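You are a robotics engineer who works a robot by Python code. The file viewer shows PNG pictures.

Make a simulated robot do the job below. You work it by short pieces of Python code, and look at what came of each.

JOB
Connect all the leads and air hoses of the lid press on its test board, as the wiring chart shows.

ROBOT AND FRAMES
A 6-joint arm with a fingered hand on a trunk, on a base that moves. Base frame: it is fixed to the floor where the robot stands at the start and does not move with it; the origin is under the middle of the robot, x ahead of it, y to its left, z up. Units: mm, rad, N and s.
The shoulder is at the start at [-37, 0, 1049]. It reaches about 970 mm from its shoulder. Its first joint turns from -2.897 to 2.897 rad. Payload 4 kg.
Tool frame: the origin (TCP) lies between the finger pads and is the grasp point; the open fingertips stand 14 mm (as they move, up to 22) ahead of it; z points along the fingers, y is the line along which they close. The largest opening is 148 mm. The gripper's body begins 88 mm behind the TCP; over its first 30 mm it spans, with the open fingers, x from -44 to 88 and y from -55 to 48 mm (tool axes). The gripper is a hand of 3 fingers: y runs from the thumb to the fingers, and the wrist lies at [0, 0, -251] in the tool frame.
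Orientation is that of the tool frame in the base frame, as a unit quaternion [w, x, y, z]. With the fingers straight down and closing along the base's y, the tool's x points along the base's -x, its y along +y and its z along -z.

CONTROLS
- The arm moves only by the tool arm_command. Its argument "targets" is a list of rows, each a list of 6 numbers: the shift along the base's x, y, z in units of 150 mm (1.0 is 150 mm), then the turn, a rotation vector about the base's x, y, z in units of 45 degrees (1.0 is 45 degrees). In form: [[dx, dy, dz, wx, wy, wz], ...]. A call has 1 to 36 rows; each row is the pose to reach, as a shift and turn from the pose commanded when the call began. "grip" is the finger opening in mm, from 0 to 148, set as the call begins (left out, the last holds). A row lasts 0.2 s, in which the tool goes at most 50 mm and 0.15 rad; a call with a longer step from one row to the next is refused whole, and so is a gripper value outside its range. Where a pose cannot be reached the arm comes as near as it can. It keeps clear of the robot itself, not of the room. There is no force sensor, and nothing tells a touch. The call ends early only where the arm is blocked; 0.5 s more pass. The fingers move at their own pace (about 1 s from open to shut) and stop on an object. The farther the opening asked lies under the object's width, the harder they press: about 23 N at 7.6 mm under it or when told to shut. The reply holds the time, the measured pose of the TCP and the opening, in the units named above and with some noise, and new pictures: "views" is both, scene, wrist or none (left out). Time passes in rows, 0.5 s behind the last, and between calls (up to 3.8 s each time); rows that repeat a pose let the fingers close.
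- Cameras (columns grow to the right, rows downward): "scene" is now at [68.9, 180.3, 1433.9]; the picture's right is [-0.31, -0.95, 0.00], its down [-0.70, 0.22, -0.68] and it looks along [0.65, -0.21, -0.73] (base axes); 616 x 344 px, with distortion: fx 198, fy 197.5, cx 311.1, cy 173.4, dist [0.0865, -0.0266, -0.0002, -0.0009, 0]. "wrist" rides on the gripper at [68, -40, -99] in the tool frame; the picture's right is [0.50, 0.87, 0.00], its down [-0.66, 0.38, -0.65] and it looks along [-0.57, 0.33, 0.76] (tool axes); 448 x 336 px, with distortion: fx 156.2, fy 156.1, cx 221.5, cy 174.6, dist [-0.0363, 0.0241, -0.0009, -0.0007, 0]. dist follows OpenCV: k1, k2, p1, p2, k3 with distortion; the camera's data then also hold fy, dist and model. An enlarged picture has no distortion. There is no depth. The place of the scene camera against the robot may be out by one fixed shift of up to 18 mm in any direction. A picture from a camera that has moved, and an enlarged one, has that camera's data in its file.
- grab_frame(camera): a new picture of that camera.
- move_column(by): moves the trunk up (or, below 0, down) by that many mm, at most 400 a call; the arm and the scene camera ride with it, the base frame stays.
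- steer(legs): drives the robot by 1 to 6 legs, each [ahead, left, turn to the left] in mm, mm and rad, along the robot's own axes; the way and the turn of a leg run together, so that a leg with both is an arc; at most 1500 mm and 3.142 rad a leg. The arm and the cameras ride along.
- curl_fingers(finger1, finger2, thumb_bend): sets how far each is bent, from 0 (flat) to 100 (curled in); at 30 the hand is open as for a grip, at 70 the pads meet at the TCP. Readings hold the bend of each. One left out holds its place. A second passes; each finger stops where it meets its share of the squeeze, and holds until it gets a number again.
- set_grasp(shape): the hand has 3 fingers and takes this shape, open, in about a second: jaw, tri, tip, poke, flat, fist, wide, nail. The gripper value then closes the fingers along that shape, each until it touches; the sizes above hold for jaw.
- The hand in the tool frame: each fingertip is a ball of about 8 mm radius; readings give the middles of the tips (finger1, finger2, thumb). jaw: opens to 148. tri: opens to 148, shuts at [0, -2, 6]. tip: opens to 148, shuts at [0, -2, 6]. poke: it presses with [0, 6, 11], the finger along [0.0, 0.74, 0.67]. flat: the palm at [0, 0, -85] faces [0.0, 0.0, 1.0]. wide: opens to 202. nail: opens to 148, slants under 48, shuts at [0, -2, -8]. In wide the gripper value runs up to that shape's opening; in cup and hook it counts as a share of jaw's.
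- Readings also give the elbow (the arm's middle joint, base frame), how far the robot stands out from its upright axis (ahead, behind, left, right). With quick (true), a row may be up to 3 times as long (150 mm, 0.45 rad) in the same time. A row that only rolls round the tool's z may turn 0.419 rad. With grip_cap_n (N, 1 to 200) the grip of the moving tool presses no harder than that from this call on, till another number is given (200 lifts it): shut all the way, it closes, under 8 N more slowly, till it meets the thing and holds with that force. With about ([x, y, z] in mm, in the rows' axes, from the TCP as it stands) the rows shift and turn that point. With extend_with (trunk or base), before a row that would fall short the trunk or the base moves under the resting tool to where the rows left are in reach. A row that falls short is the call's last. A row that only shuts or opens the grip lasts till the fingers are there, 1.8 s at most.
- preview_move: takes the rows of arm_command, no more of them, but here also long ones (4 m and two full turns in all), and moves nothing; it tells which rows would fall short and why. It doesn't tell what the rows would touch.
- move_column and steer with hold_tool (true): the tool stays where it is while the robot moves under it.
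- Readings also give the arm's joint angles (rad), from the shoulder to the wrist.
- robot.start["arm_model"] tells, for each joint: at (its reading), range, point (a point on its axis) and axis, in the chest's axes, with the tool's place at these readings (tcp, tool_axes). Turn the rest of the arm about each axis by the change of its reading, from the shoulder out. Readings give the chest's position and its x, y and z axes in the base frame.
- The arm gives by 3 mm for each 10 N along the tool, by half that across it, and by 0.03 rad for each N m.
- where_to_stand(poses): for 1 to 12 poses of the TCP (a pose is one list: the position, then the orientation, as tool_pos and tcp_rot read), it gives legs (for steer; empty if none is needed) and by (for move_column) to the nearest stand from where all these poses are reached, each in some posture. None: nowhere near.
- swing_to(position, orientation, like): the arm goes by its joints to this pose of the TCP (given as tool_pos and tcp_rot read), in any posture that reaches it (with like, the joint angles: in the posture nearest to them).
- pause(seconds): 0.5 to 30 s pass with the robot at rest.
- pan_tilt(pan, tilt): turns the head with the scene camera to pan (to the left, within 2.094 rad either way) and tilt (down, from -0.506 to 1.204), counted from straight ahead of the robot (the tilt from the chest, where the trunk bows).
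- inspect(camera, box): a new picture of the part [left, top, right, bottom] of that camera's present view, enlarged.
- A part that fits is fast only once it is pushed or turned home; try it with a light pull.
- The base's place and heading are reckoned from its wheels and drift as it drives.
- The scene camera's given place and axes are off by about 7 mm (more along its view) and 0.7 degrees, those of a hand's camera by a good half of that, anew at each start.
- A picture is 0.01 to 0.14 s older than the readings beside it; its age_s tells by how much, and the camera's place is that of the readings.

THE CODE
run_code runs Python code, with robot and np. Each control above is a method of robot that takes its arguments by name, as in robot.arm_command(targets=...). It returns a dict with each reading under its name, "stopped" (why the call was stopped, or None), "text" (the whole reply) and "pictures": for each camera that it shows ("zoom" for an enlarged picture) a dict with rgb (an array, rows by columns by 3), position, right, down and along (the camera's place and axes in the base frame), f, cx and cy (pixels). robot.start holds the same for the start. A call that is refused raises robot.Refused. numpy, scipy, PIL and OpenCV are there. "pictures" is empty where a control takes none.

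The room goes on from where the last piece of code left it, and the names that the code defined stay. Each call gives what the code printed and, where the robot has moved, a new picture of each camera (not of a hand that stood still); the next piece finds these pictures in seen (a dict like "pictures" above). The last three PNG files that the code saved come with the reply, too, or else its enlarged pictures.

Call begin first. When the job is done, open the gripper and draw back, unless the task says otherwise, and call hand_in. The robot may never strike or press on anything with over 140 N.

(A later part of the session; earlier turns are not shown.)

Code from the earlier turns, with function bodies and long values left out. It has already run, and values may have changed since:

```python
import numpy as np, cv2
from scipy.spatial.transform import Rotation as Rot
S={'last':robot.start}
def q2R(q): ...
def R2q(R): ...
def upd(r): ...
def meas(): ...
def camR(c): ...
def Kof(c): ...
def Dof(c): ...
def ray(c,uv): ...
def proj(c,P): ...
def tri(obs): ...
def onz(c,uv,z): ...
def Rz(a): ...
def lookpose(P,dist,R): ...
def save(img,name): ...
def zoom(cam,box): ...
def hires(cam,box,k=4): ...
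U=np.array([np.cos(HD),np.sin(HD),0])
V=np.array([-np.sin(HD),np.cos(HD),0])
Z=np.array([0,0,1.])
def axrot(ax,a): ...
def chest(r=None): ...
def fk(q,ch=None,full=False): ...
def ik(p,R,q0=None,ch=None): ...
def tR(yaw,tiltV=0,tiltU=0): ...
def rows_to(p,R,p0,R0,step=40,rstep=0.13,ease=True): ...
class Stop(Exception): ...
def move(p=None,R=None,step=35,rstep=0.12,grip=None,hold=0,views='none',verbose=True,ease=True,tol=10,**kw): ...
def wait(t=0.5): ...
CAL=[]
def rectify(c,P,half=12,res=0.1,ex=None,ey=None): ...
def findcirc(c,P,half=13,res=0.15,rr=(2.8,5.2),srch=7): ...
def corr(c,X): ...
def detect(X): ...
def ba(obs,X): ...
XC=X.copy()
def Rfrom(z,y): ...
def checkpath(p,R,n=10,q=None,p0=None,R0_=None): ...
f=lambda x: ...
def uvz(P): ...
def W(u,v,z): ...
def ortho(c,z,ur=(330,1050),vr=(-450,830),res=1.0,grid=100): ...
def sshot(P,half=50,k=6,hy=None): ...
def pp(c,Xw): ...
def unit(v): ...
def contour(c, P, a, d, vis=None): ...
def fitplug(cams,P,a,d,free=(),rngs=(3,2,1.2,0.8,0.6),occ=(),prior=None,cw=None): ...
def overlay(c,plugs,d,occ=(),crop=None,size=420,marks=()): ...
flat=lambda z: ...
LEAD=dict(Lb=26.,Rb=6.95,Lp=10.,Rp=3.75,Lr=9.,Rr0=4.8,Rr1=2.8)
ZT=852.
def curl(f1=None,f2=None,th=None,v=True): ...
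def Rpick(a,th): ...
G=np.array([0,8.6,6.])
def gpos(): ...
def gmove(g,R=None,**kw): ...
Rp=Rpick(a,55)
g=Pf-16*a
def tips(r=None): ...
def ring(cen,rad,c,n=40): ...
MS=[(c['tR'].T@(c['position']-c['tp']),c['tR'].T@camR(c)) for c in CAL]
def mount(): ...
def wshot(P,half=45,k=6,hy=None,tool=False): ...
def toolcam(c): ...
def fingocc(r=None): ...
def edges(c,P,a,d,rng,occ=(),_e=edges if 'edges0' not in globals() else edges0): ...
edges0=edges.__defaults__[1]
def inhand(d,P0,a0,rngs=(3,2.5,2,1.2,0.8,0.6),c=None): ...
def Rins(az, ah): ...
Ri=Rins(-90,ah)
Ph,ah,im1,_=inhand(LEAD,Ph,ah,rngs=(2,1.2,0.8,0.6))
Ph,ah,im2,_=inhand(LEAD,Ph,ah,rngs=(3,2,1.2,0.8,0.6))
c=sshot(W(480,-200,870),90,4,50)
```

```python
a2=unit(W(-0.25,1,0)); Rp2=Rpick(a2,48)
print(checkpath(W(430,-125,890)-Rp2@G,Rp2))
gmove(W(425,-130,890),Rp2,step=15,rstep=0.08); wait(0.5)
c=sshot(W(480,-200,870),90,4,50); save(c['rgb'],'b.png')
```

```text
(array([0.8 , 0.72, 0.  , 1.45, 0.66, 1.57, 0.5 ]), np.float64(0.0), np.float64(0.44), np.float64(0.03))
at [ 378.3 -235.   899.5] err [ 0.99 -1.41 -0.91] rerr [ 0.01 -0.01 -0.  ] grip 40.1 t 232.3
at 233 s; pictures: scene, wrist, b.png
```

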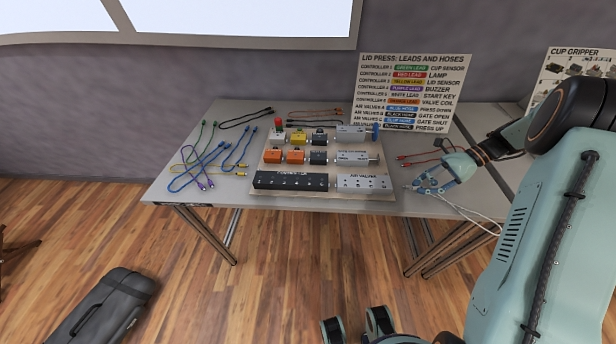

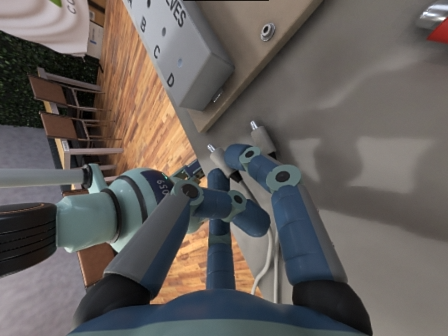

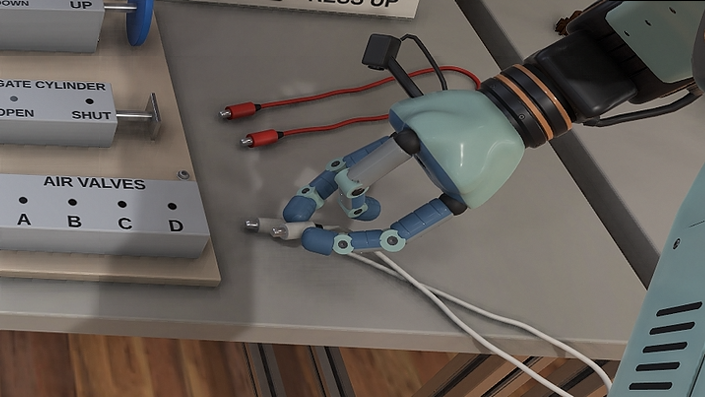

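```python
gmove(W(440,-120,930),step=15)
Rp3=Rpick(V,48)
gmove(W(530,-60,950),Rp3,step=15); wait(0.5)
c=sshot(W(480,-200,870),90,4,50); save(c['rgb'],'b.png')
```

```text
at [ 396.5 -228.3  939.4] err [ 2.12 -0.51 -1.01] rerr [ 0.01 -0.01 -0.  ] grip 40.0 t 234.4
at [ 495.5 -192.5  960. ] err [-1.59  0.48 -0.41] rerr [ 0.   -0.01 -0.  ] grip 40.4 t 237.0
at 238 s; pictures: scene, wrist, b.png
```

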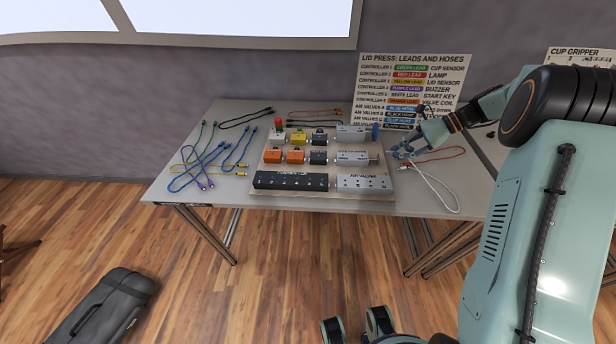

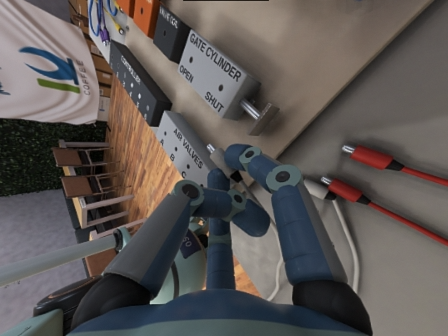

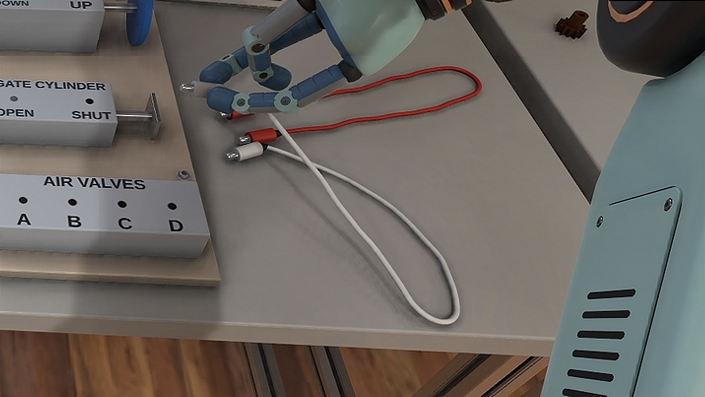

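```python
Rp3=Rpick(W(-0.3,1,0),46)
gmove(W(485,-125,900),Rp3,step=12); 
gmove(W(480,-130,872),step=10); wait(0.5)
c=sshot(W(480,-200,870),90,4,50); save(c['rgb'],'b.png')
Ph,ah,im1,_=inhand(LEAD,Ph,ah); print(uvz(S['p']+S['R']@Ph),uvz(S['R']@ah))
```

```text
at [ 435.9 -244.5  909. ] err [-0.61 -0.67 -1.35] rerr [ 0.01 -0.   -0.  ] grip 40.0 t 240.0
at [ 430.6 -248.4  880.6] err [ 0.21 -1.03 -1.75] rerr [ 0.01 -0.   -0.  ] grip 40.0 t 241.5
in hand P [ 0.81 -5.93 22.01] a [ 0.03 -0.72  0.69] theta 43.8 grip at s -17.2 off [-0.03  2.45  2.56] [(43, 39)]
[ 474.57 -109.07  871.33] [-0.26  0.96  0.04]
at 242 s; pictures: scene, wrist, b.png
```

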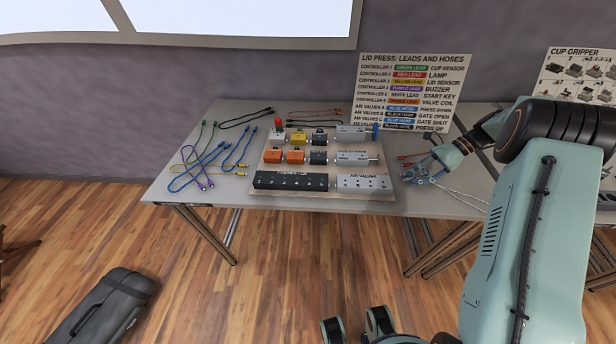

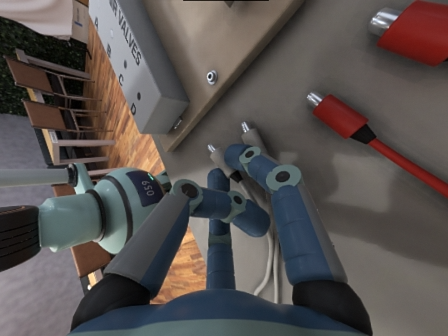

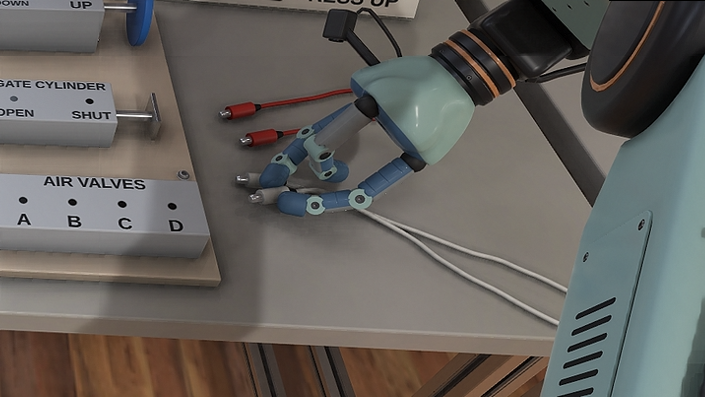

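```python
gmove(W(462,-130,862),step=10,hold=1)
curl(62,62)
gmove(W(462,-130,930),step=12)
curl(45,45,30); curl(45,45,30); curl(60,60,50)
c=sshot(W(480,-200,870),90,4,50); save(c['rgb'],'b.png')
```

```text
at [ 412.2 -242.7  872.7] err [-0.8   0.04  0.35] rerr [ 0.01 -0.   -0.  ] grip 41.5 t 243.8
curl 62 62 None -> [61.0, 63.0, 100.0] [[22.6, 7.7, 9.0], [-18.8, 6.5, 6.9], [0.0, 28.1, -40.8]] 43.0 None
at [ 413.9 -244.   938.6] err [ 0.9  -1.26 -1.75] rerr [ 0.01  0.   -0.  ] grip 37.1 t 247.7
curl 45 45 30 -> [45.0, 45.0, 64.0] [[47.0, 26.9, 6.0], [-46.1, 27.6, 5.7], [0.5, -34.5, 13.2]] 62.9 None
curl 45 45 30 -> [45.0, 45.0, 30.0] [[47.0, 26.9, 6.0], [-47.3, 27.3, 6.1], [-0.2, -85.2, 5.8]] 106.8 None
curl 60 60 50 -> [60.0, 60.0, 50.0] [[23.5, 14.2, 6.6], [-22.7, 13.0, 5.9], [-0.2, -56.4, 9.8]] 58.1 None
at 251 s; pictures: scene, wrist, b.png
```

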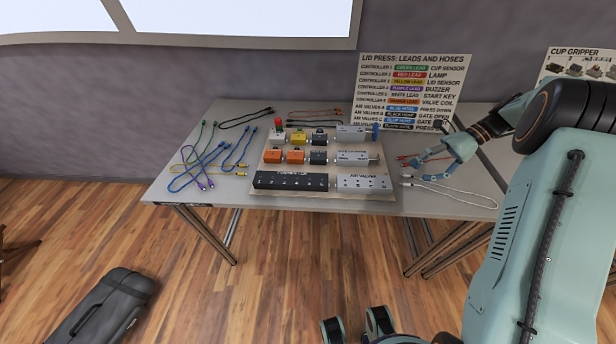

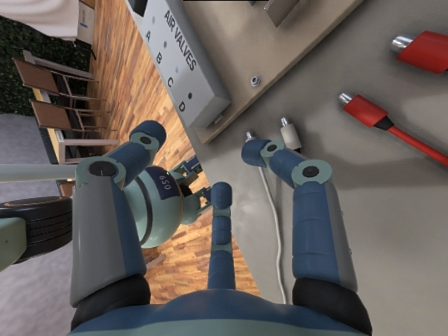

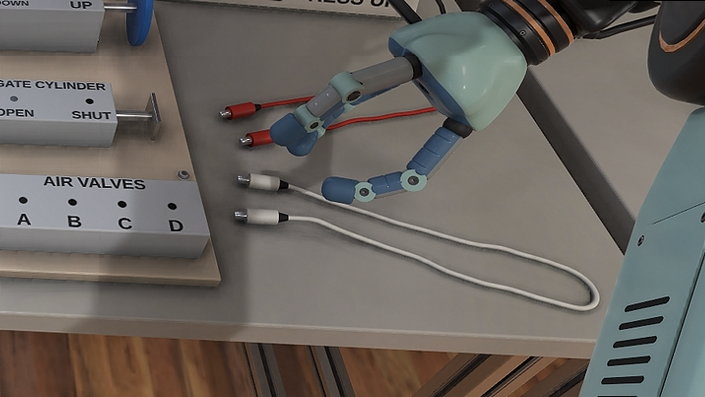

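```python
def locate(c,front,rear,d,z=None,rngs=(3,2,1.2,0.8,0.6),level=True):
    z=ZT+d['Rb']-0.4 if z is None else z
    P=onz(c,front,z); a=unit(P-onz(c,rear,z)); P=(P+onz(c,rear,z))/2+a*d['Lb']/2
    P,a,_,info=fitplug([c],P,a,d,prior=flat(z),rngs=rngs); print('plug',uvz(P),uvz(a),info); return P,a
Pf,a=locate(c,(248,216),(279,217),LEAD); im0=overlay(c,[(Pf,a)],LEAD,crop=35)
move(grip=30,hold=2)
Rp=Rpick(a,57); g=Pf-20*a
gmove(g+[0,0,50],Rp); gmove(g+[0,0,12],step=15); r=wait(0.5); print(r['fingertips'])
c=wshot(Pf-8*a,45,6,40)
P,a1,_,info=fitplug([c],Pf,a,LEAD,prior=flat(858.5),occ=[(S['p']+S['R']@o,r_) for o,r_ in fingocc()]); print(uvz(P),uvz(Pf),uvz(a1),info)
save(np.hstack([im0,overlay(c,[(P,a1)],LEAD,crop=35)]),'a.png')
```

```text
plug [464.34 -96.5  858.55] [ 0.02  1.   -0.  ] [(78, 31)]
at [ 413.9 -244.   938.4] err [ 0.9  -1.26 -1.95] rerr [ 0.01  0.   -0.  ] grip 30.9 t 253.0
at [ 417.6 -232.2  918.2] err [-0.61 -0.04 -0.83] rerr [ 0.01 -0.01 -0.  ] grip 30.4 t 254.8
at [ 417.2 -232.5  880.2] err [-1.01 -0.34 -0.83] rerr [ 0.01 -0.01 -0.  ] grip 30.1 t 256.3
[[18.9, 8.8, 5.0], [-19.6, 10.4, 5.2], [-0.1, -22.7, 5.5]]
[463.45 -98.73 858.5 ] [464.34 -96.5  858.55] [ 0.13  0.99 -0.  ] [(48, 36)]
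at 257 s; pictures: scene, wrist, a.png
```

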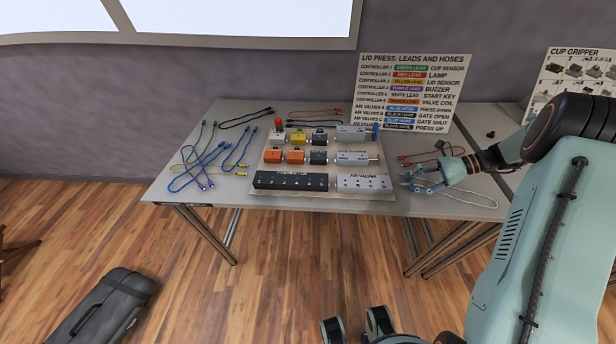

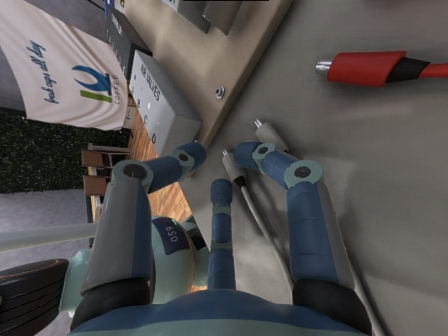

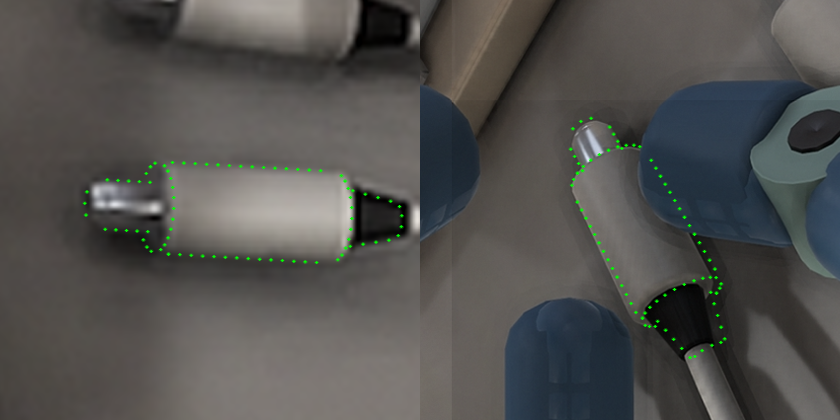

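```python
g=g+W(-0.7,-1.2,0)
r=gmove(g+[0,0,2.0],step=6,hold=1); print(r['fingertips'])
r=move(grip=0,hold=5); print(r['fingertips'],r['bend'])
c1=wshot(np.array([0,0,14.]),40,6,34,tool=True)
r=gmove(g+[0,0,25],step=8,hold=1); print(r['fingertips'],r['bend'])
c2=wshot(np.array([0,0,14.]),40,6,34,tool=True)
save(np.hstack([c1['rgb'],c2['rgb']]),'a.png')
c=sshot(g+[0,0,15],40,6); save(c['rgb'],'b.png')
```

```text
at [ 416.2 -235.   876.4] err [-1.02 -1.86  5.37] rerr [-0.01 -0.02 -0.  ] grip 29.7 t 258.5
[[17.7, 4.1, 5.0], [-19.6, 10.4, 5.2], [-0.1, -22.7, 5.5]]
at [ 418.8 -233.6  870.9] err [ 1.58 -0.46 -0.13] rerr [ 0.01 -0.01 -0.  ] grip 0.6 t 261.8
[[8.3, 5.1, 4.8], [-9.9, -0.2, 4.0], [-0.2, -0.3, 3.8]] [70.0, 71.0, 70.0]
at [ 418.2 -234.9  893.3] err [ 0.98 -1.76 -0.73] rerr [ 0.01 -0.01 -0.  ] grip 0.7 t 263.3
[[6.7, 6.7, 4.5], [-9.9, -0.2, 4.0], [-0.2, -0.3, 3.8]] [70.0, 71.0, 70.0]
at 263 s; pictures: scene, wrist, a.png, b.png
```

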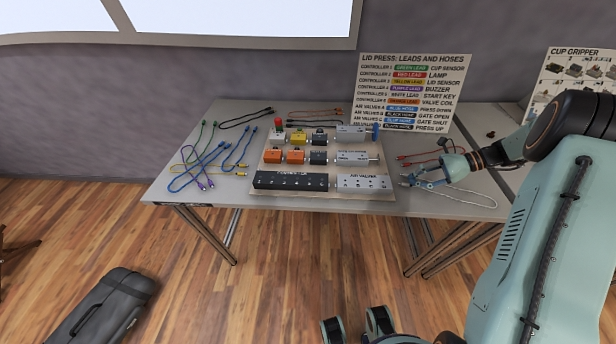

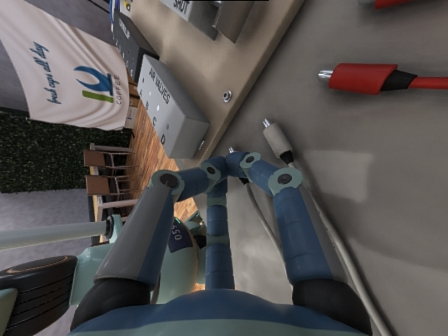

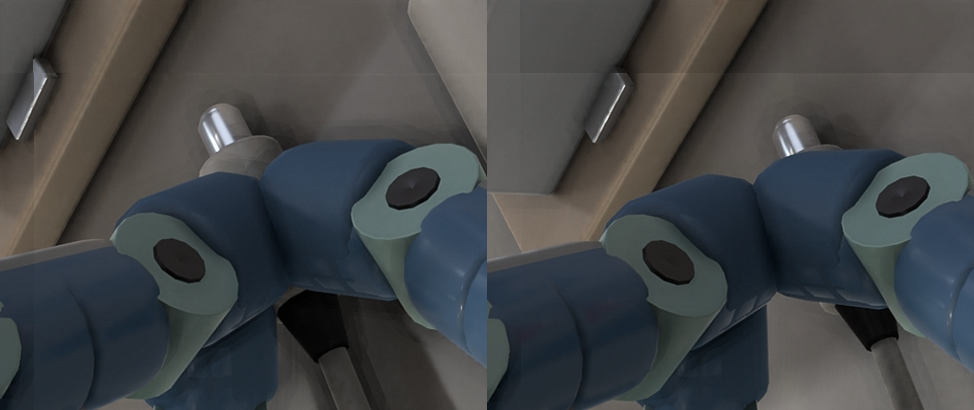

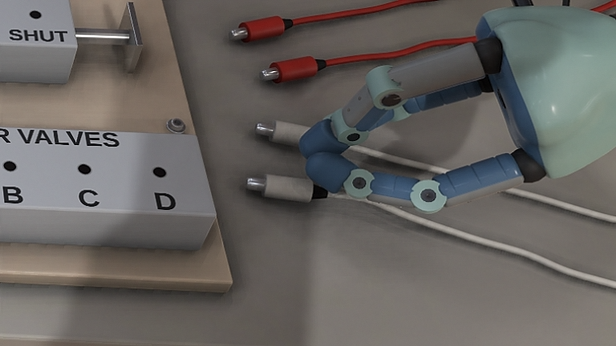

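```python
move(grip=30,hold=3)
gmove(g+[0,0,90])
c=sshot(W(480,-120,860),45,6); save(c['rgb'],'b.png')
```

```text
at [ 418.2 -235.   893.2] err [ 0.98 -1.86 -0.83] rerr [ 0.01 -0.01 -0.  ] grip 28.8 t 264.9
at [ 418.1 -233.   958.8] err [ 0.88  0.14 -0.23] rerr [ 0.01 -0.01 -0.  ] grip 28.8 t 266.3
at 266 s; pictures: scene, wrist, b.png
```

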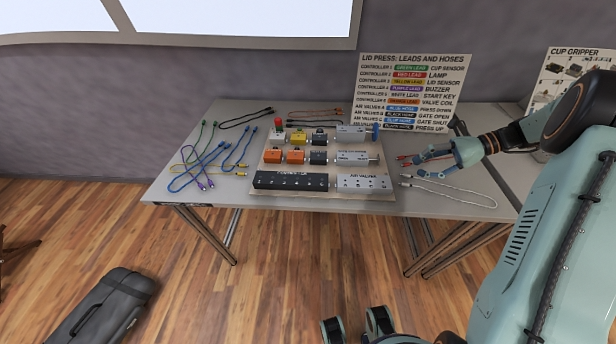

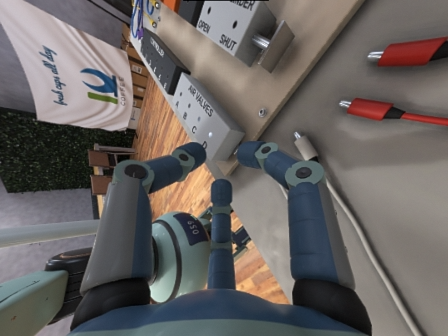

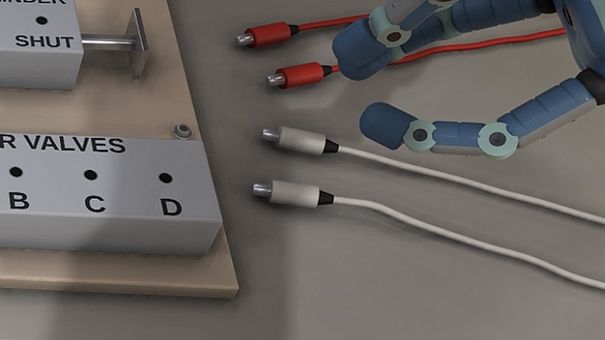

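```python
Pf,a=locate(c,(272,192),(319,196),LEAD); im0=overlay(c,[(Pf,a)],LEAD,crop=35)
Pn,an=locate(c,(279,138),(325,144),LEAD)
Rp=Rpick(a,42); g=Pf-19*a+W(-0.5,-1,0)
curl(62.5,62.5,60)
gmove(g+[0,0,40],Rp); gmove(g+[0,0,10],step=15)
r=gmove(g+[0,0,2.0],step=5,hold=1); print(r['fingertips'])
curl(65,65); curl(72,72)
c1=wshot(np.array([0,0,14.]),40,6,34,tool=True)
r=gmove(g+[0,0,25],step=8,hold=1); print(r['fingertips'],r['bend'])
def ahof(th): return np.array([0,-np.cos(np.radians(th)),np.sin(np.radians(th))])
ah=ahof(42); Ph=np.array([0,6,8.5])+19*ah
Ph,ah,im1,c2=inhand(LEAD,Ph,ah)
save(np.hstack([im0,im1]),'a.png')
```

```text
plug [465.3  -93.2  858.55] [ 0.15  0.99 -0.  ] [(81, 35)]
plug [ 508.82 -108.18  858.55] [0.23 0.97 0.  ] [(79, 50)]
curl 62.5 62.5 60 -> [62.0, 62.0, 61.0] [[20.2, 11.2, 6.4], [-19.8, 10.6, 6.2], [0.3, -26.4, 6.3]] 27.5 None
at [ 419.1 -227.2  906.3] err [ 0.73 -1.41 -2.46] rerr [ 0.   -0.01 -0.  ] grip 27.6 t 268.9
at [ 418.  -226.1  878. ] err [-0.37 -0.31 -0.76] rerr [ 0.01 -0.   -0.  ] grip 27.6 t 270.4
at [ 418.  -226.8  871.6] err [-0.37 -1.01  0.84] rerr [ 0.   -0.01 -0.  ] grip 25.9 t 272.1
[[18.7, 11.0, 7.8], [-19.8, 10.6, 6.2], [0.3, -26.4, 6.3]]
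curl 65 65 None -> [64.0, 63.0, 61.0] [[17.0, 8.7, 5.9], [-19.4, 11.0, 5.1], [0.3, -26.4, 6.3]] 23.7 None
curl 72 72 None -> [70.0, 65.0, 61.0] [[9.1, 0.5, 5.5], [-14.8, 5.2, 9.6], [0.3, -26.4, 6.3]] 13.2 None
at [ 419.1 -226.4  892.9] err [ 0.73 -0.61 -0.86] rerr [ 0.01 -0.   -0.  ] grip 13.1 t 276.2
[[9.1, 0.5, 5.5], [-14.5, 5.7, 9.7], [0.3, -26.4, 6.3]] [70.0, 65.0, 61.0]
in hand P [-2.47 -6.96 26.77] a [ 0.01 -0.69  0.72] theta 46.4 grip at s -20.8 off [0.01 4.29 4.08] [(15, 11)]
at 276 s; pictures: scene, wrist, a.png
```

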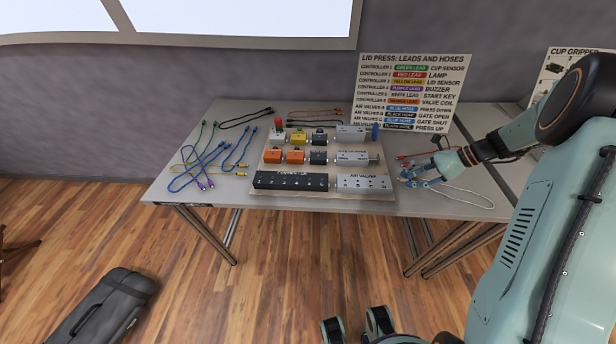

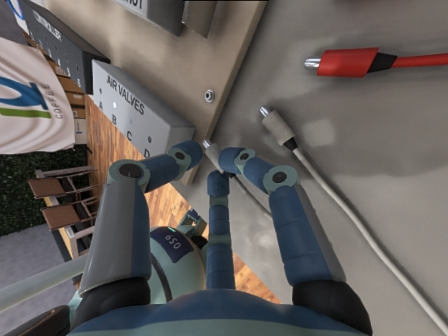

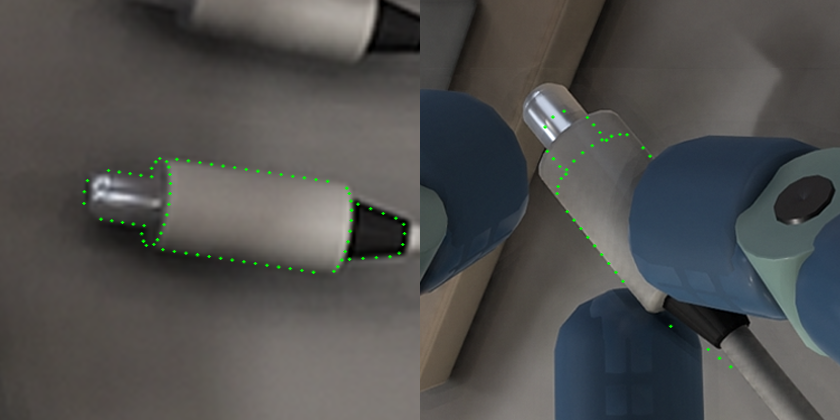

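```python
def gradmaps(c):
    if 'gx' not in c:
        sm=cv2.GaussianBlur(np.sqrt(c['rgb'].astype(np.float32)+5)*16,(0,0),1.6)
        c['gx']=cv2.Sobel(sm,cv2.CV_32F,1,0)/8; c['gy']=cv2.Sobel(sm,cv2.CV_32F,0,1)/8
    return c['gx'],c['gy']
def score_shift(c,P,a,d,occ,rng_px,step=1.5):
    pts,tan,part,ok=contour(c,P,a,d,occ)
    if len(occ):
        s=(pts-P)@a; sg=((occ[0][0]+occ[6][0])/2-P)@a; ok&=~((part==0)&(np.abs(s-sg)<8))
    if ok.sum()<8: return -1,np.zeros(2)
    pts,tan=pts[ok],tan[ok]; uv=pp(c,pts); t2=pp(c,pts+0.1*tan)-uv; t2/=np.linalg.norm(t2,axis=1)[:,None]
    g=np.arange(-rng_px,rng_px+0.1,step); sh=np.array(np.meshgrid(g,g)).reshape(2,-1).T
    q=(uv[None]+sh[:,None]).astype(np.float32); gx,gy=gradmaps(c)
    X_=cv2.remap(gx,q[...,0],q[...,1],cv2.INTER_LINEAR);Y_=cv2.remap(gy,q[...,0],q[...,1],cv2.INTER_LINEAR)
    gn=np.linalg.norm(-X_*t2[None,:,1,None]+Y_*t2[None,:,0,None],axis=2); gt=np.linalg.norm(X_*t2[None,:,0,None]+Y_*t2[None,:,1,None],axis=2)
    v=np.tanh(np.maximum(gn-1.5*gt-0.5,0)/3).sum(1)/np.sqrt(len(pts)); j=v.argmax(); return v[j],sh[j]
def shiftP(c,P,sh):
    z=(P-c['position'])@c['along']; return P+(c['right']*sh[0]+c['down']*sh[1])*z/c['f']
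def thumbocc(r=None):
    r=r or S['last']; t=np.array(r['fingertips'])[2]
    if t[2]<-10: return []
    d=np.array([0,-0.5,-0.866]); return [(t+d*s_,R_) for s_,R_ in [(0,8.5),(4,10.3),(9,10.8),(15,10.8),(22,10.5),(32,10)]]
def inhand(d,P0,a0,c=None,dth=(-8,-4,0,4,8),dx=(0,),rng=4,extra=None,v=True):
    c=c or wshot(P0-8*a0,40,6,34,tool=True); ct=toolcam(c); occ=fingocc()+thumbocc(); mid=(occ[0][0]+occ[6][0])/2
    sc=ct['f']/np.linalg.norm(P0-ct['position']); cands=[]
    for t in dth:
        for x in dx:
            Rr=Rot.from_rotvec(np.radians([-t,x,0])).as_matrix(); a=Rr@a0; P=mid+Rr@(P0-mid)
            v_,sh=score_shift(ct,P,a,d,occ,rng*sc,2.0); cands.append((v_,shiftP(ct,P,sh),a))
    def prior(P,a):
        q=P+((mid-P)@a)*a-mid; return [q[0]*1.0,a[0]*8]
    cands.sort(key=lambda x:-x[0]); best=None
    for v_,P,a in cands[:3]:
        P,a,_,info=fitplug([ct],P,a,d,occ=occ,prior=prior,rngs=(1.5,1.0,0.7,0.5))
        v_,_=score_shift(ct,P,a,d,occ,0)
        if best is None or v_>best[0]: best=(v_,P,a,info)
    v_,P,a,info=best; q=P+((mid-P)@a)*a-mid
    if v: print('in hand P',P,'a',np.round(a,3),'theta %.1f'%np.degrees(np.arctan2(a[2],-a[1])),'grip at s %.1f'%((mid-P)@a),'off',q,info,'score %.1f'%v_)
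    return P,a,overlay(ct,[(P,a)],d,occ,crop=30),c
Ph,ah,im1,_=inhand(LEAD,Ph,ah,c=c2,dth=(-12,-8,-4,0,4),dx=(-6,0,6),rng=6)
ims=[im1]
for b in [63,65,67]:
    curl(th=b); Ph,ah,im1,_=inhand(LEAD,Ph,ah,dth=(-4,0,4,8,12,16)); ims.append(im1)
save(np.vstack([np.hstack(ims[:2]),np.hstack(ims[2:])]),'a.png')
```

```text
in hand P [ -0.85 -10.9   28.04] a [ 0.07 -0.74  0.67] theta 41.8 grip at s -24.1 off [0.03 3.93 4.39] [(36, 35)] score 5.0
curl None None 63 -> [70.0, 65.0, 63.0] [[9.1, 0.5, 5.5], [-14.5, 5.7, 9.7], [0.0, -21.3, 5.9]] 8.6 None
in hand P [ -0.87 -10.97  28.17] a [ 0.07 -0.74  0.67] theta 42.1 grip at s -24.3 off [0.02 3.9  4.31] [(29, 27)] score 4.2
curl None None 65 -> [70.0, 65.0, 65.0] [[9.1, 0.5, 5.5], [-14.5, 5.7, 9.7], [-0.6, -16.3, 5.9]] 5.0 None
in hand P [ -1.13 -10.84  28.7 ] a [ 0.06 -0.74  0.67] theta 42.3 grip at s -24.6 off [0.01 4.19 4.61] [(22, 20)] score 2.8
curl None None 67 -> [70.0, 65.0, 67.0] [[9.1, 0.5, 5.5], [-14.5, 5.7, 9.7], [0.6, -12.4, 5.7]] 1.7 None
in hand P [ -1.14 -10.88  28.68] a [ 0.06 -0.74  0.67] theta 42.5 grip at s -24.6 off [0.01 4.12 4.5 ] [(23, 21)] score 3.0
at 279 s; pictures: scene, wrist, a.png
```

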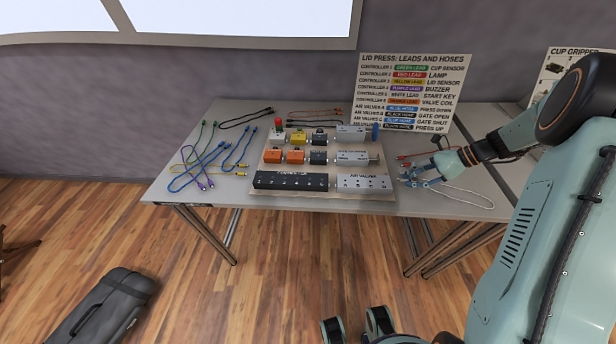

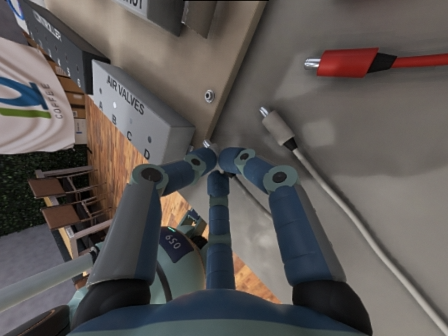

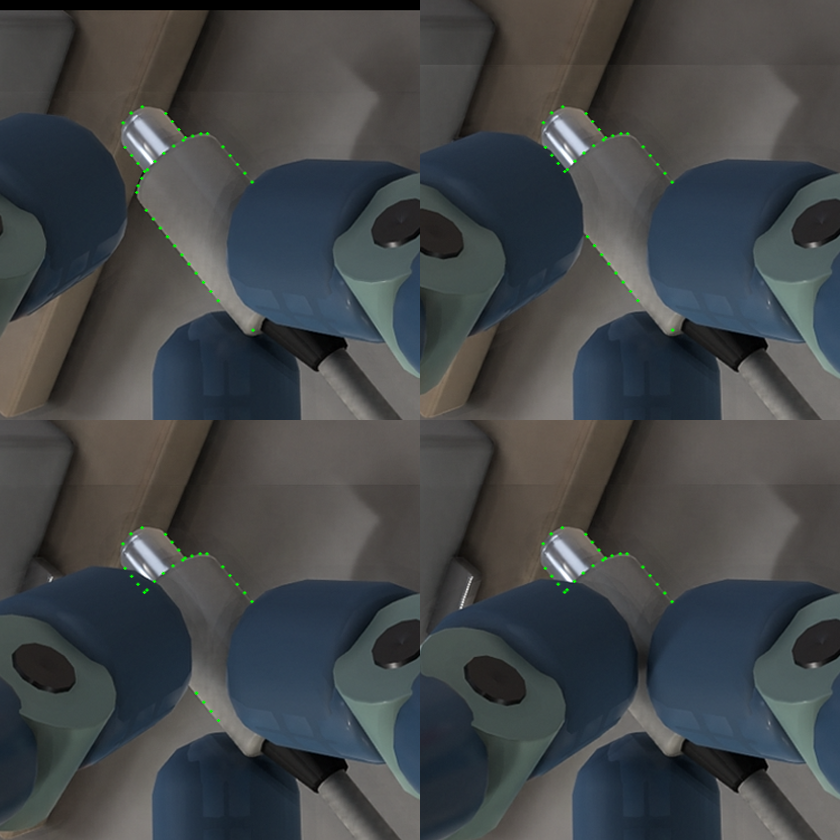

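```python
curl(th=58)
gmove(g+[0,0,3.5],step=8,hold=1); curl(62,62); gmove(g+[0,0,80],step=15)
c=sshot(W(480,-120,860),45,6); save(c['rgb'],'b.png')
def refind(c,P,a,d,rng=8,dyaw=(-20,-10,0,10,20),z=None,occ=()):
    z=P[2] if z is None else z; sc=c['f']/np.linalg.norm(P-c['position']); cands=[]
    for y in dyaw:
        a_=Rz(np.radians(y))@a; P_=P-13*a+13*a_
        v_,sh=score_shift(c,P_,a_,d,occ,rng*sc,max(1,sc*0.4)); cands.append((v_,onz(c,pp(c,P_)[0]+sh,z),a_))
    cands.sort(key=lambda x:-x[0]);best=None
    for v_,P_,a_ in cands[:3]:
        P_,a_,_,info=fitplug([c],P_,a_,d,prior=flat(z),occ=occ,rngs=(2,1.5,1,0.7)); v_,_=score_shift(c,P_,a_,d,occ,0)
        if best is None or v_>best[0]: best=(v_,P_,a_,info)
    print('plug',uvz(best[1]),uvz(best[2]),best[3],'score %.1f'%best[0]); return best[1],best[2]
Pf,a=refind(c,Pf,a,LEAD,rng=12); save(overlay(c,[(Pf,a)],LEAD),'b.png')
```

```text
curl None None 58 -> [70.0, 65.0, 57.0] [[9.1, 0.5, 5.5], [-14.5, 5.7, 9.7], [1.1, -33.0, 6.0]] 19.1 None
at [ 418.8 -225.4  870.7] err [ 0.43  0.39 -1.56] rerr [ 0.   -0.01 -0.  ] grip 19.3 t 281.4
curl 62 62 None -> [62.0, 64.0, 57.0] [[21.2, 9.2, 5.4], [-14.1, 6.5, 9.1], [1.1, -33.0, 6.0]] 30.4 None
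at [ 417.7 -225.6  949.8] err [-0.67  0.19  1.04] rerr [ 0.   -0.01 -0.  ] grip 32.9 t 285.1
plug [470.35 -84.86 858.55] [ 0.12  0.99 -0.  ] [(81, 34)] score 7.1
at 285 s; pictures: scene, wrist, b.png
```

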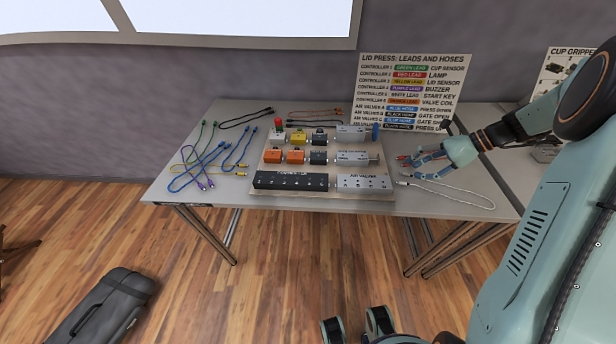

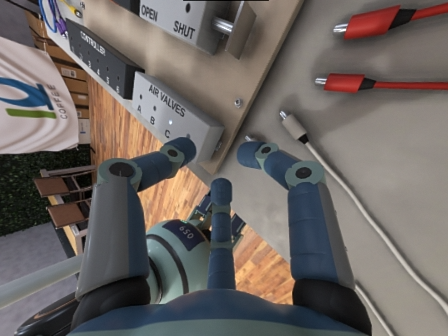

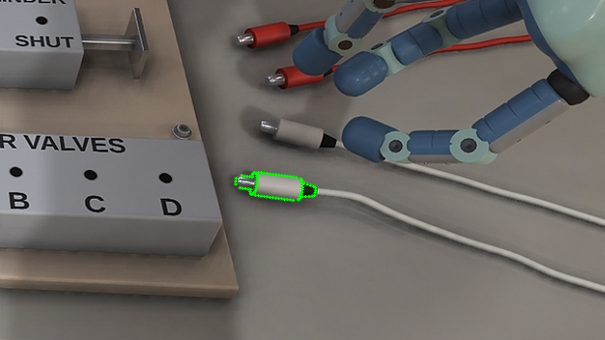

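```python
def wocc(): 
    pm,Rm=meas(); return [(pm+Rm@o,r_) for o,r_ in fingocc()+thumbocc()]
def bend_x(x): return 70-(x/0.866-7.5)/1.95
Rp=Rpick(a,45); g=Pf-15*a; g[2]=860.0
curl(62.5,62.5,58)
gmove(g+[0,0,40],Rp); gmove(g+[0,0,4.5],step=10,hold=1)
c=wshot(Pf-8*a,45,6,40)
P,a1=refind(c,Pf,a,LEAD,rng=4,dyaw=(-5,0,5),occ=wocc()); t=tips(); mid=(t[0]+t[1])/2; n=np.cross(Z,a1)
print('rel: s',(mid-P)@a1,'lat',(mid-P)@n,'z',mid[2]-P[2]); im0=overlay(c,[(P,a1)],LEAD,wocc(),crop=30)
curl(64.2,64.2)
r=gmove(g,step=3,hold=1); print(r['fingertips'])
curl(72,72)
r=gmove(g+[0,0,25],step=8,hold=1); print(r['fingertips'],r['bend'])
ah=ahof(45); Ph=np.array([0,6,8.5])+15*ah
Ph,ah,im1,c2=inhand(LEAD,Ph,ah,rng=5)
save(np.hstack([im0,im1]),'a.png')
```

```text
curl 62.5 62.5 58 -> [62.0, 62.0, 57.0] [[19.4, 12.4, 6.6], [-19.1, 11.4, 5.8], [1.1, -33.0, 6.0]] 32.9 None
at [ 429.2 -215.7  909.4] err [ 1.41 -0.57 -0.92] rerr [ 0.    0.   -0.01] grip 32.9 t 287.3
at [ 427.2 -216.7  872.7] err [-0.59 -1.57 -2.12] rerr [ 0.    0.   -0.01] grip 34.5 t 289.4
plug [467.75 -87.   858.55] [0.2  0.98 0.  ] [(60, 48)] score 5.6
rel: s -16.109244584513213 lat -3.932002304802021 z 1.381468718360793
curl 64.2 64.2 None -> [64.0, 64.0, 57.0] [[15.2, 9.6, 6.6], [-16.9, 10.6, 6.6], [1.1, -33.0, 6.0]] 29.8 None
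at [ 428.6 -215.9  870.2] err [ 0.81 -0.77 -0.12] rerr [ 0.    0.   -0.01] grip 29.3 t 292.6
[[17.6, 9.4, 5.6], [-15.8, 9.3, 5.1], [1.1, -33.0, 6.0]]
curl 72 72 None -> [67.0, 67.0, 57.0] [[13.0, 4.4, 7.4], [-12.2, 3.6, 7.0], [1.1, -33.0, 6.0]] 23.2 None
at [ 428.6 -214.7  895.7] err [0.81 0.43 0.38] rerr [ 0.    0.   -0.01] grip 23.2 t 295.1
[[13.0, 4.4, 7.4], [-12.2, 3.6, 7.0], [1.1, -33.0, 6.0]] [67.0, 67.0, 57.0]
in hand P [ 1.47 -4.21 17.25] a [ 0.09 -0.68  0.73] theta 46.8 grip at s -13.0 off [-0.06  0.65  0.61] [(48, 45)] score 6.0
at 295 s; pictures: scene, wrist, a.png
```

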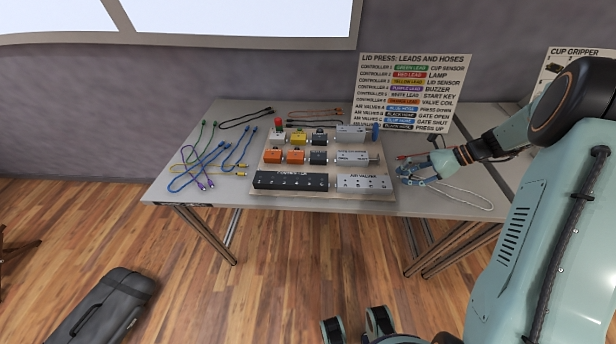

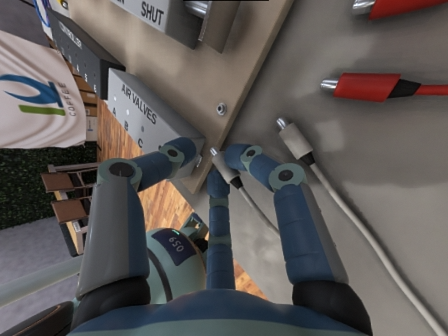

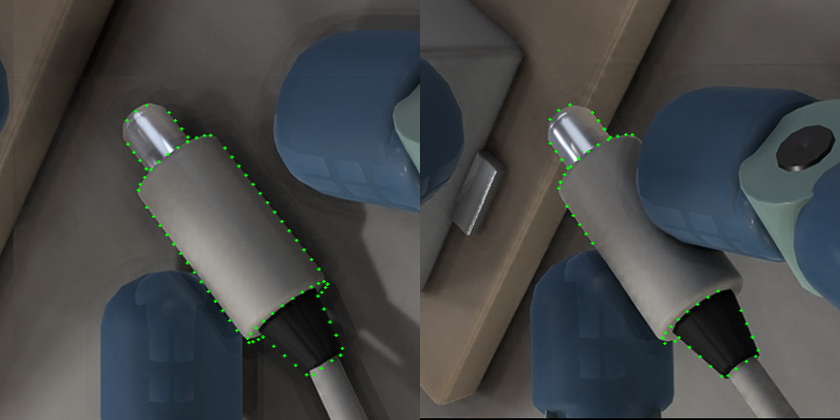

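```python
ims=[]
for b in [65,67,68,69,70,71]:
    curl(th=b); Ph,ah,im1,_=inhand(LEAD,Ph,ah,dth=(-4,0,4,8,12,16)); ims.append(im1)
save(np.vstack([np.hstack(ims[:3]),np.hstack(ims[3:])]),'a.png')
c=sshot(g+[0,0,20],35,6); save(c['rgb'],'b.png')
```

```text
curl None None 65 -> [67.0, 67.0, 66.0] [[13.0, 4.4, 7.4], [-12.2, 3.6, 7.0], [0.3, -16.9, 6.4]] 9.7 None
in hand P [ 1.49 -4.23 17.22] a [ 0.09 -0.68  0.73] theta 46.9 grip at s -13.0 off [-0.04  0.61  0.58] [(37, 34)] score 5.4
curl None None 67 -> [67.0, 67.0, 67.0] [[13.0, 4.4, 7.4], [-12.2, 3.6, 7.0], [0.3, -14.1, 6.5]] 7.1 None
in hand P [ 1.48 -4.2  17.29] a [ 0.09 -0.68  0.73] theta 46.9 grip at s -13.0 off [-0.05  0.66  0.62] [(34, 31)] score 5.1
curl None None 68 -> [67.0, 67.0, 68.0] [[13.0, 4.4, 7.4], [-12.2, 3.6, 7.0], [-0.3, -11.7, 6.7]] 5.8 None
in hand P [ 1.48 -4.15 17.37] a [ 0.09 -0.68  0.73] theta 47.0 grip at s -13.0 off [-0.06  0.71  0.67] [(34, 31)] score 4.9
curl None None 69 -> [67.0, 67.0, 69.0] [[13.7, 6.4, 6.7], [-12.2, 3.6, 7.0], [0.1, -8.4, 4.8]] 3.6 None
in hand P [ 1.   -2.72 18.63] a [ 0.1  -0.67  0.74] theta 48.0 grip at s -13.9 off [-1.1   1.51  1.51] [(34, 33)] score 5.0
curl None None 70 -> [70.0, 70.0, 70.0] [[6.0, 4.4, 4.8], [-6.7, 4.1, 4.4], [-0.2, -8.1, 6.8]] 0.0 None
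in hand P [-0.45  5.91 27.18] a [-0.01 -0.65  0.76] theta 49.4 grip at s -16.1 off [ 0.   12.12 10.39] [(15, 12)] score 2.4
curl None None 71 -> [71.0, 70.0, 70.0] [[6.0, 4.4, 4.8], [-6.7, 4.1, 4.4], [-0.6, -8.4, 6.5]] 0.0 None
in hand P [-1.19  6.33 27.96] a [-0.05 -0.65  0.76] theta 49.7 grip at s -16.5 off [ 0.   12.73 10.8 ] [(14, 14)] score 2.5
at 301 s; pictures: scene, wrist, a.png, b.png
```

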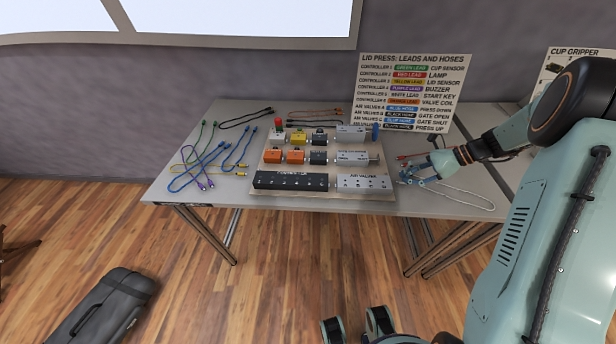

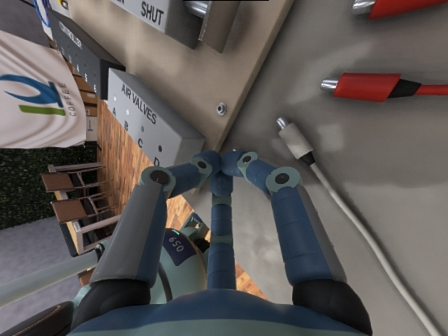

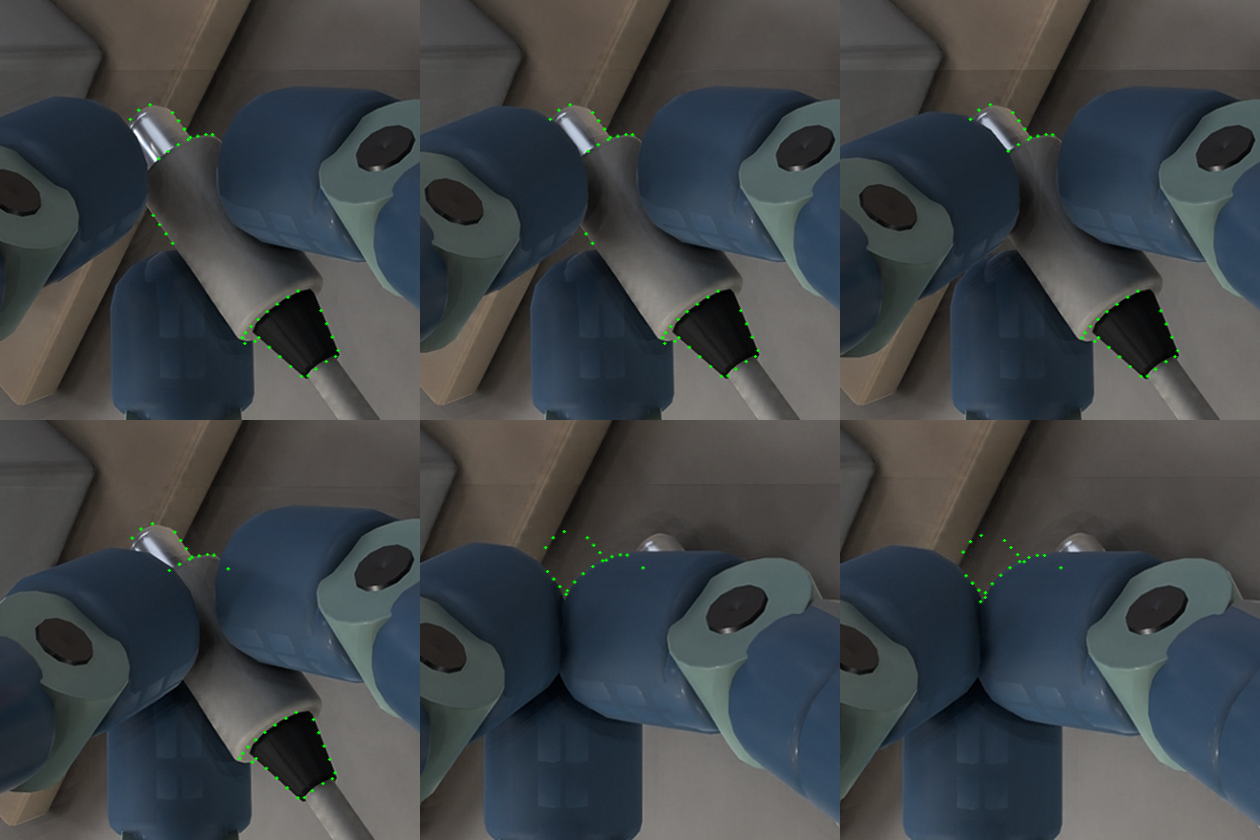

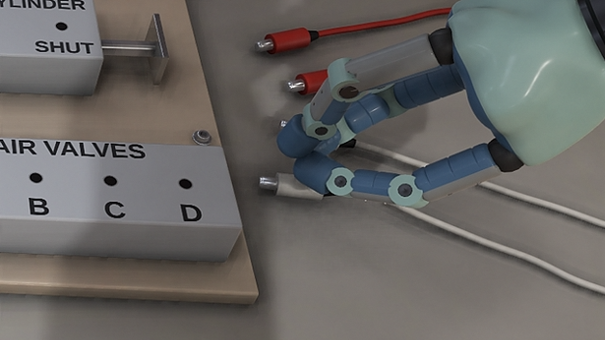

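```python
curl(50,50,50); gmove(g+[0,0,90]); curl(48,48,100);curl(48,48,100); curl(62.5,62.5,100)
c=sshot(W(480,-120,860),45,6)
Pf,a=refind(c,Pf,a,LEAD,rng=14); save(overlay(c,[(Pf,a)],LEAD),'b.png')
```

```text
curl 50 50 50 -> [54.0, 55.0, 50.0] [[31.7, 17.5, 6.1], [-30.4, 17.6, 6.1], [0.1, -45.1, 6.2]] 55.8 None
at [ 426.4 -216.1  960.5] err [-1.39 -0.97  0.18] rerr [ 0.    0.   -0.01] grip 62.9 t 303.5
curl 48 48 100 -> [48.0, 48.0, 85.0] [[41.9, 23.9, 6.4], [-42.1, 23.8, 5.5], [-0.1, 15.7, -19.8]] 34.6 None
curl 48 48 100 -> [48.0, 48.0, 100.0] [[41.9, 23.9, 6.4], [-42.1, 23.8, 5.5], [-0.4, 27.4, -39.6]] 46.2 None
curl 62.5 62.5 100 -> [62.0, 62.0, 100.0] [[20.1, 12.2, 5.8], [-20.3, 11.0, 6.1], [-0.4, 29.4, -38.3]] 36.7 None
plug [475.02 -87.16 858.55] [ 0.12  0.99 -0.  ] [(80, 33)] score 7.0
at 307 s; pictures: scene, wrist, b.png
```

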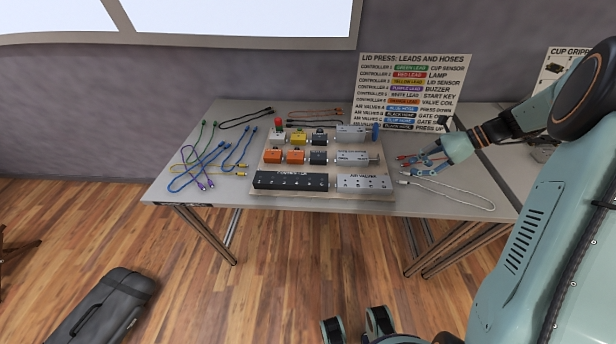

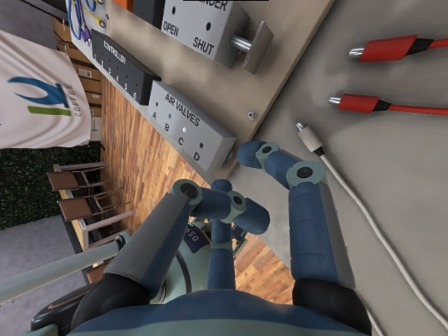

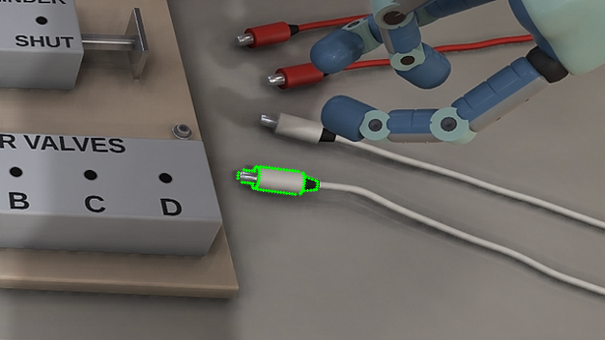

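```python
ZT=851.6
def fusecam(c):
    # average the picture's own pose with the pose from the TCP reading
    pm,Rm=meas(); m=mount(); c=dict(c); c['position']=(c['position']+pm+Rm@m['position'])/2; return c
def Gof(d): return np.array([0,(d['Rb']+8)*0.577,6.])
def hoverfix(Pf,a,d,th,s,zs=None,open_=4.0,h=13,Rp=None,rng=4):
    global G
    G=Gof(d); zs=ZT if zs is None else zs
    Rp=Rpick(a,th) if Rp is None else Rp; g=Pf+s*a; g[2]=zs+8.4
    b=bend_x(d['Rb']+8+open_); 
    if abs(S['last']['bend'][0]-b)>1: curl(b,b,v=False)
    if gpos()[2]>g[2]+60: gmove(g+[0,0,45],Rp,verbose=False)
    gmove(g+[0,0,h],Rp,step=15,hold=1,verbose=False)
    c=fusecam(wshot(Pf-8*a,45,6,40))
    P,a1=refind(c,Pf,a,d,rng=rng,dyaw=(-8,-4,0,4,8),occ=wocc(),z=zs+d['Rb']-0.3)
    pm,Rm=meas(); mid=(pm+c['position']-Rm@mount()['position'])/2+Rm@G; n=np.cross(Z,a1)
    e=P+s*a1-mid; e[2]=0; print('hover error along %.1f lateral %.1f  zerr %.1f'%(e@a1,e@n,mid[2]-gpos()[2]))
    return g+e,a1,overlay(c,[(P,a1)],d,wocc(),crop=35)
def pinch(g,d,th,s,Rp=None,lift=25,sq=7.0):
    b0=bend_x(d['Rb']+8)
    gmove(np.r_[g[:2],gpos()[2]],Rp,step=10,verbose=False)
    r=gmove(g+[0,0,4.0],step=6,hold=1,verbose=False); print('down',r['fingertips'][:2],meas()[0]-S['p'])
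    curl(b0-0.7,b0-0.7,v=False)
    r=gmove(g,step=3,hold=1,verbose=False); print('touch',r['fingertips'][:2],meas()[0]-S['p'])
    curl(b0+sq,b0+sq)
    r=gmove(g+[0,0,lift],step=8,hold=1,verbose=False)
    t=np.array(r['fingertips']); ah=ahof(th); Ph=(t[0]+t[1])/2+[0,1,1]-(s+1)*ah
    return inhand(d,Ph,ah,rng=5)
g,a1,im0=hoverfix(Pf,a,LEAD,48,-16)
Ph,ah,im1,_=pinch(g,LEAD,48,-16,Rpick(a1,48))
save(np.hstack([im0,im1]),'a.png')
```

```text
plug [473.28 -88.29 858.25] [ 0.25  0.97 -0.  ] [(58, 54)] score 6.4
hover error along -1.3 lateral 4.7  zerr -0.3
down [[19.6, 11.3, 5.0], [-20.1, 11.8, 5.6]] [ 1.01 -1.08  0.27]
touch [[17.0, 9.4, 6.2], [-16.7, 10.3, 6.0]] [ 0.61 -0.78 -1.13]
curl 71.99319002783206 71.99319002783206 None -> [69.0, 65.0, 100.0] [[8.9, 3.1, 5.7], [-15.1, 7.1, 8.3], [-0.5, 27.0, -40.7]] 38.0 None
in hand P [-3.24 -2.14 22.38] a [-0.01 -0.65  0.76] theta 49.2 grip at s -16.4 off [0.01 3.45 2.98] [(36, 36)] score 5.4
at 318 s; pictures: scene, wrist, a.png
```

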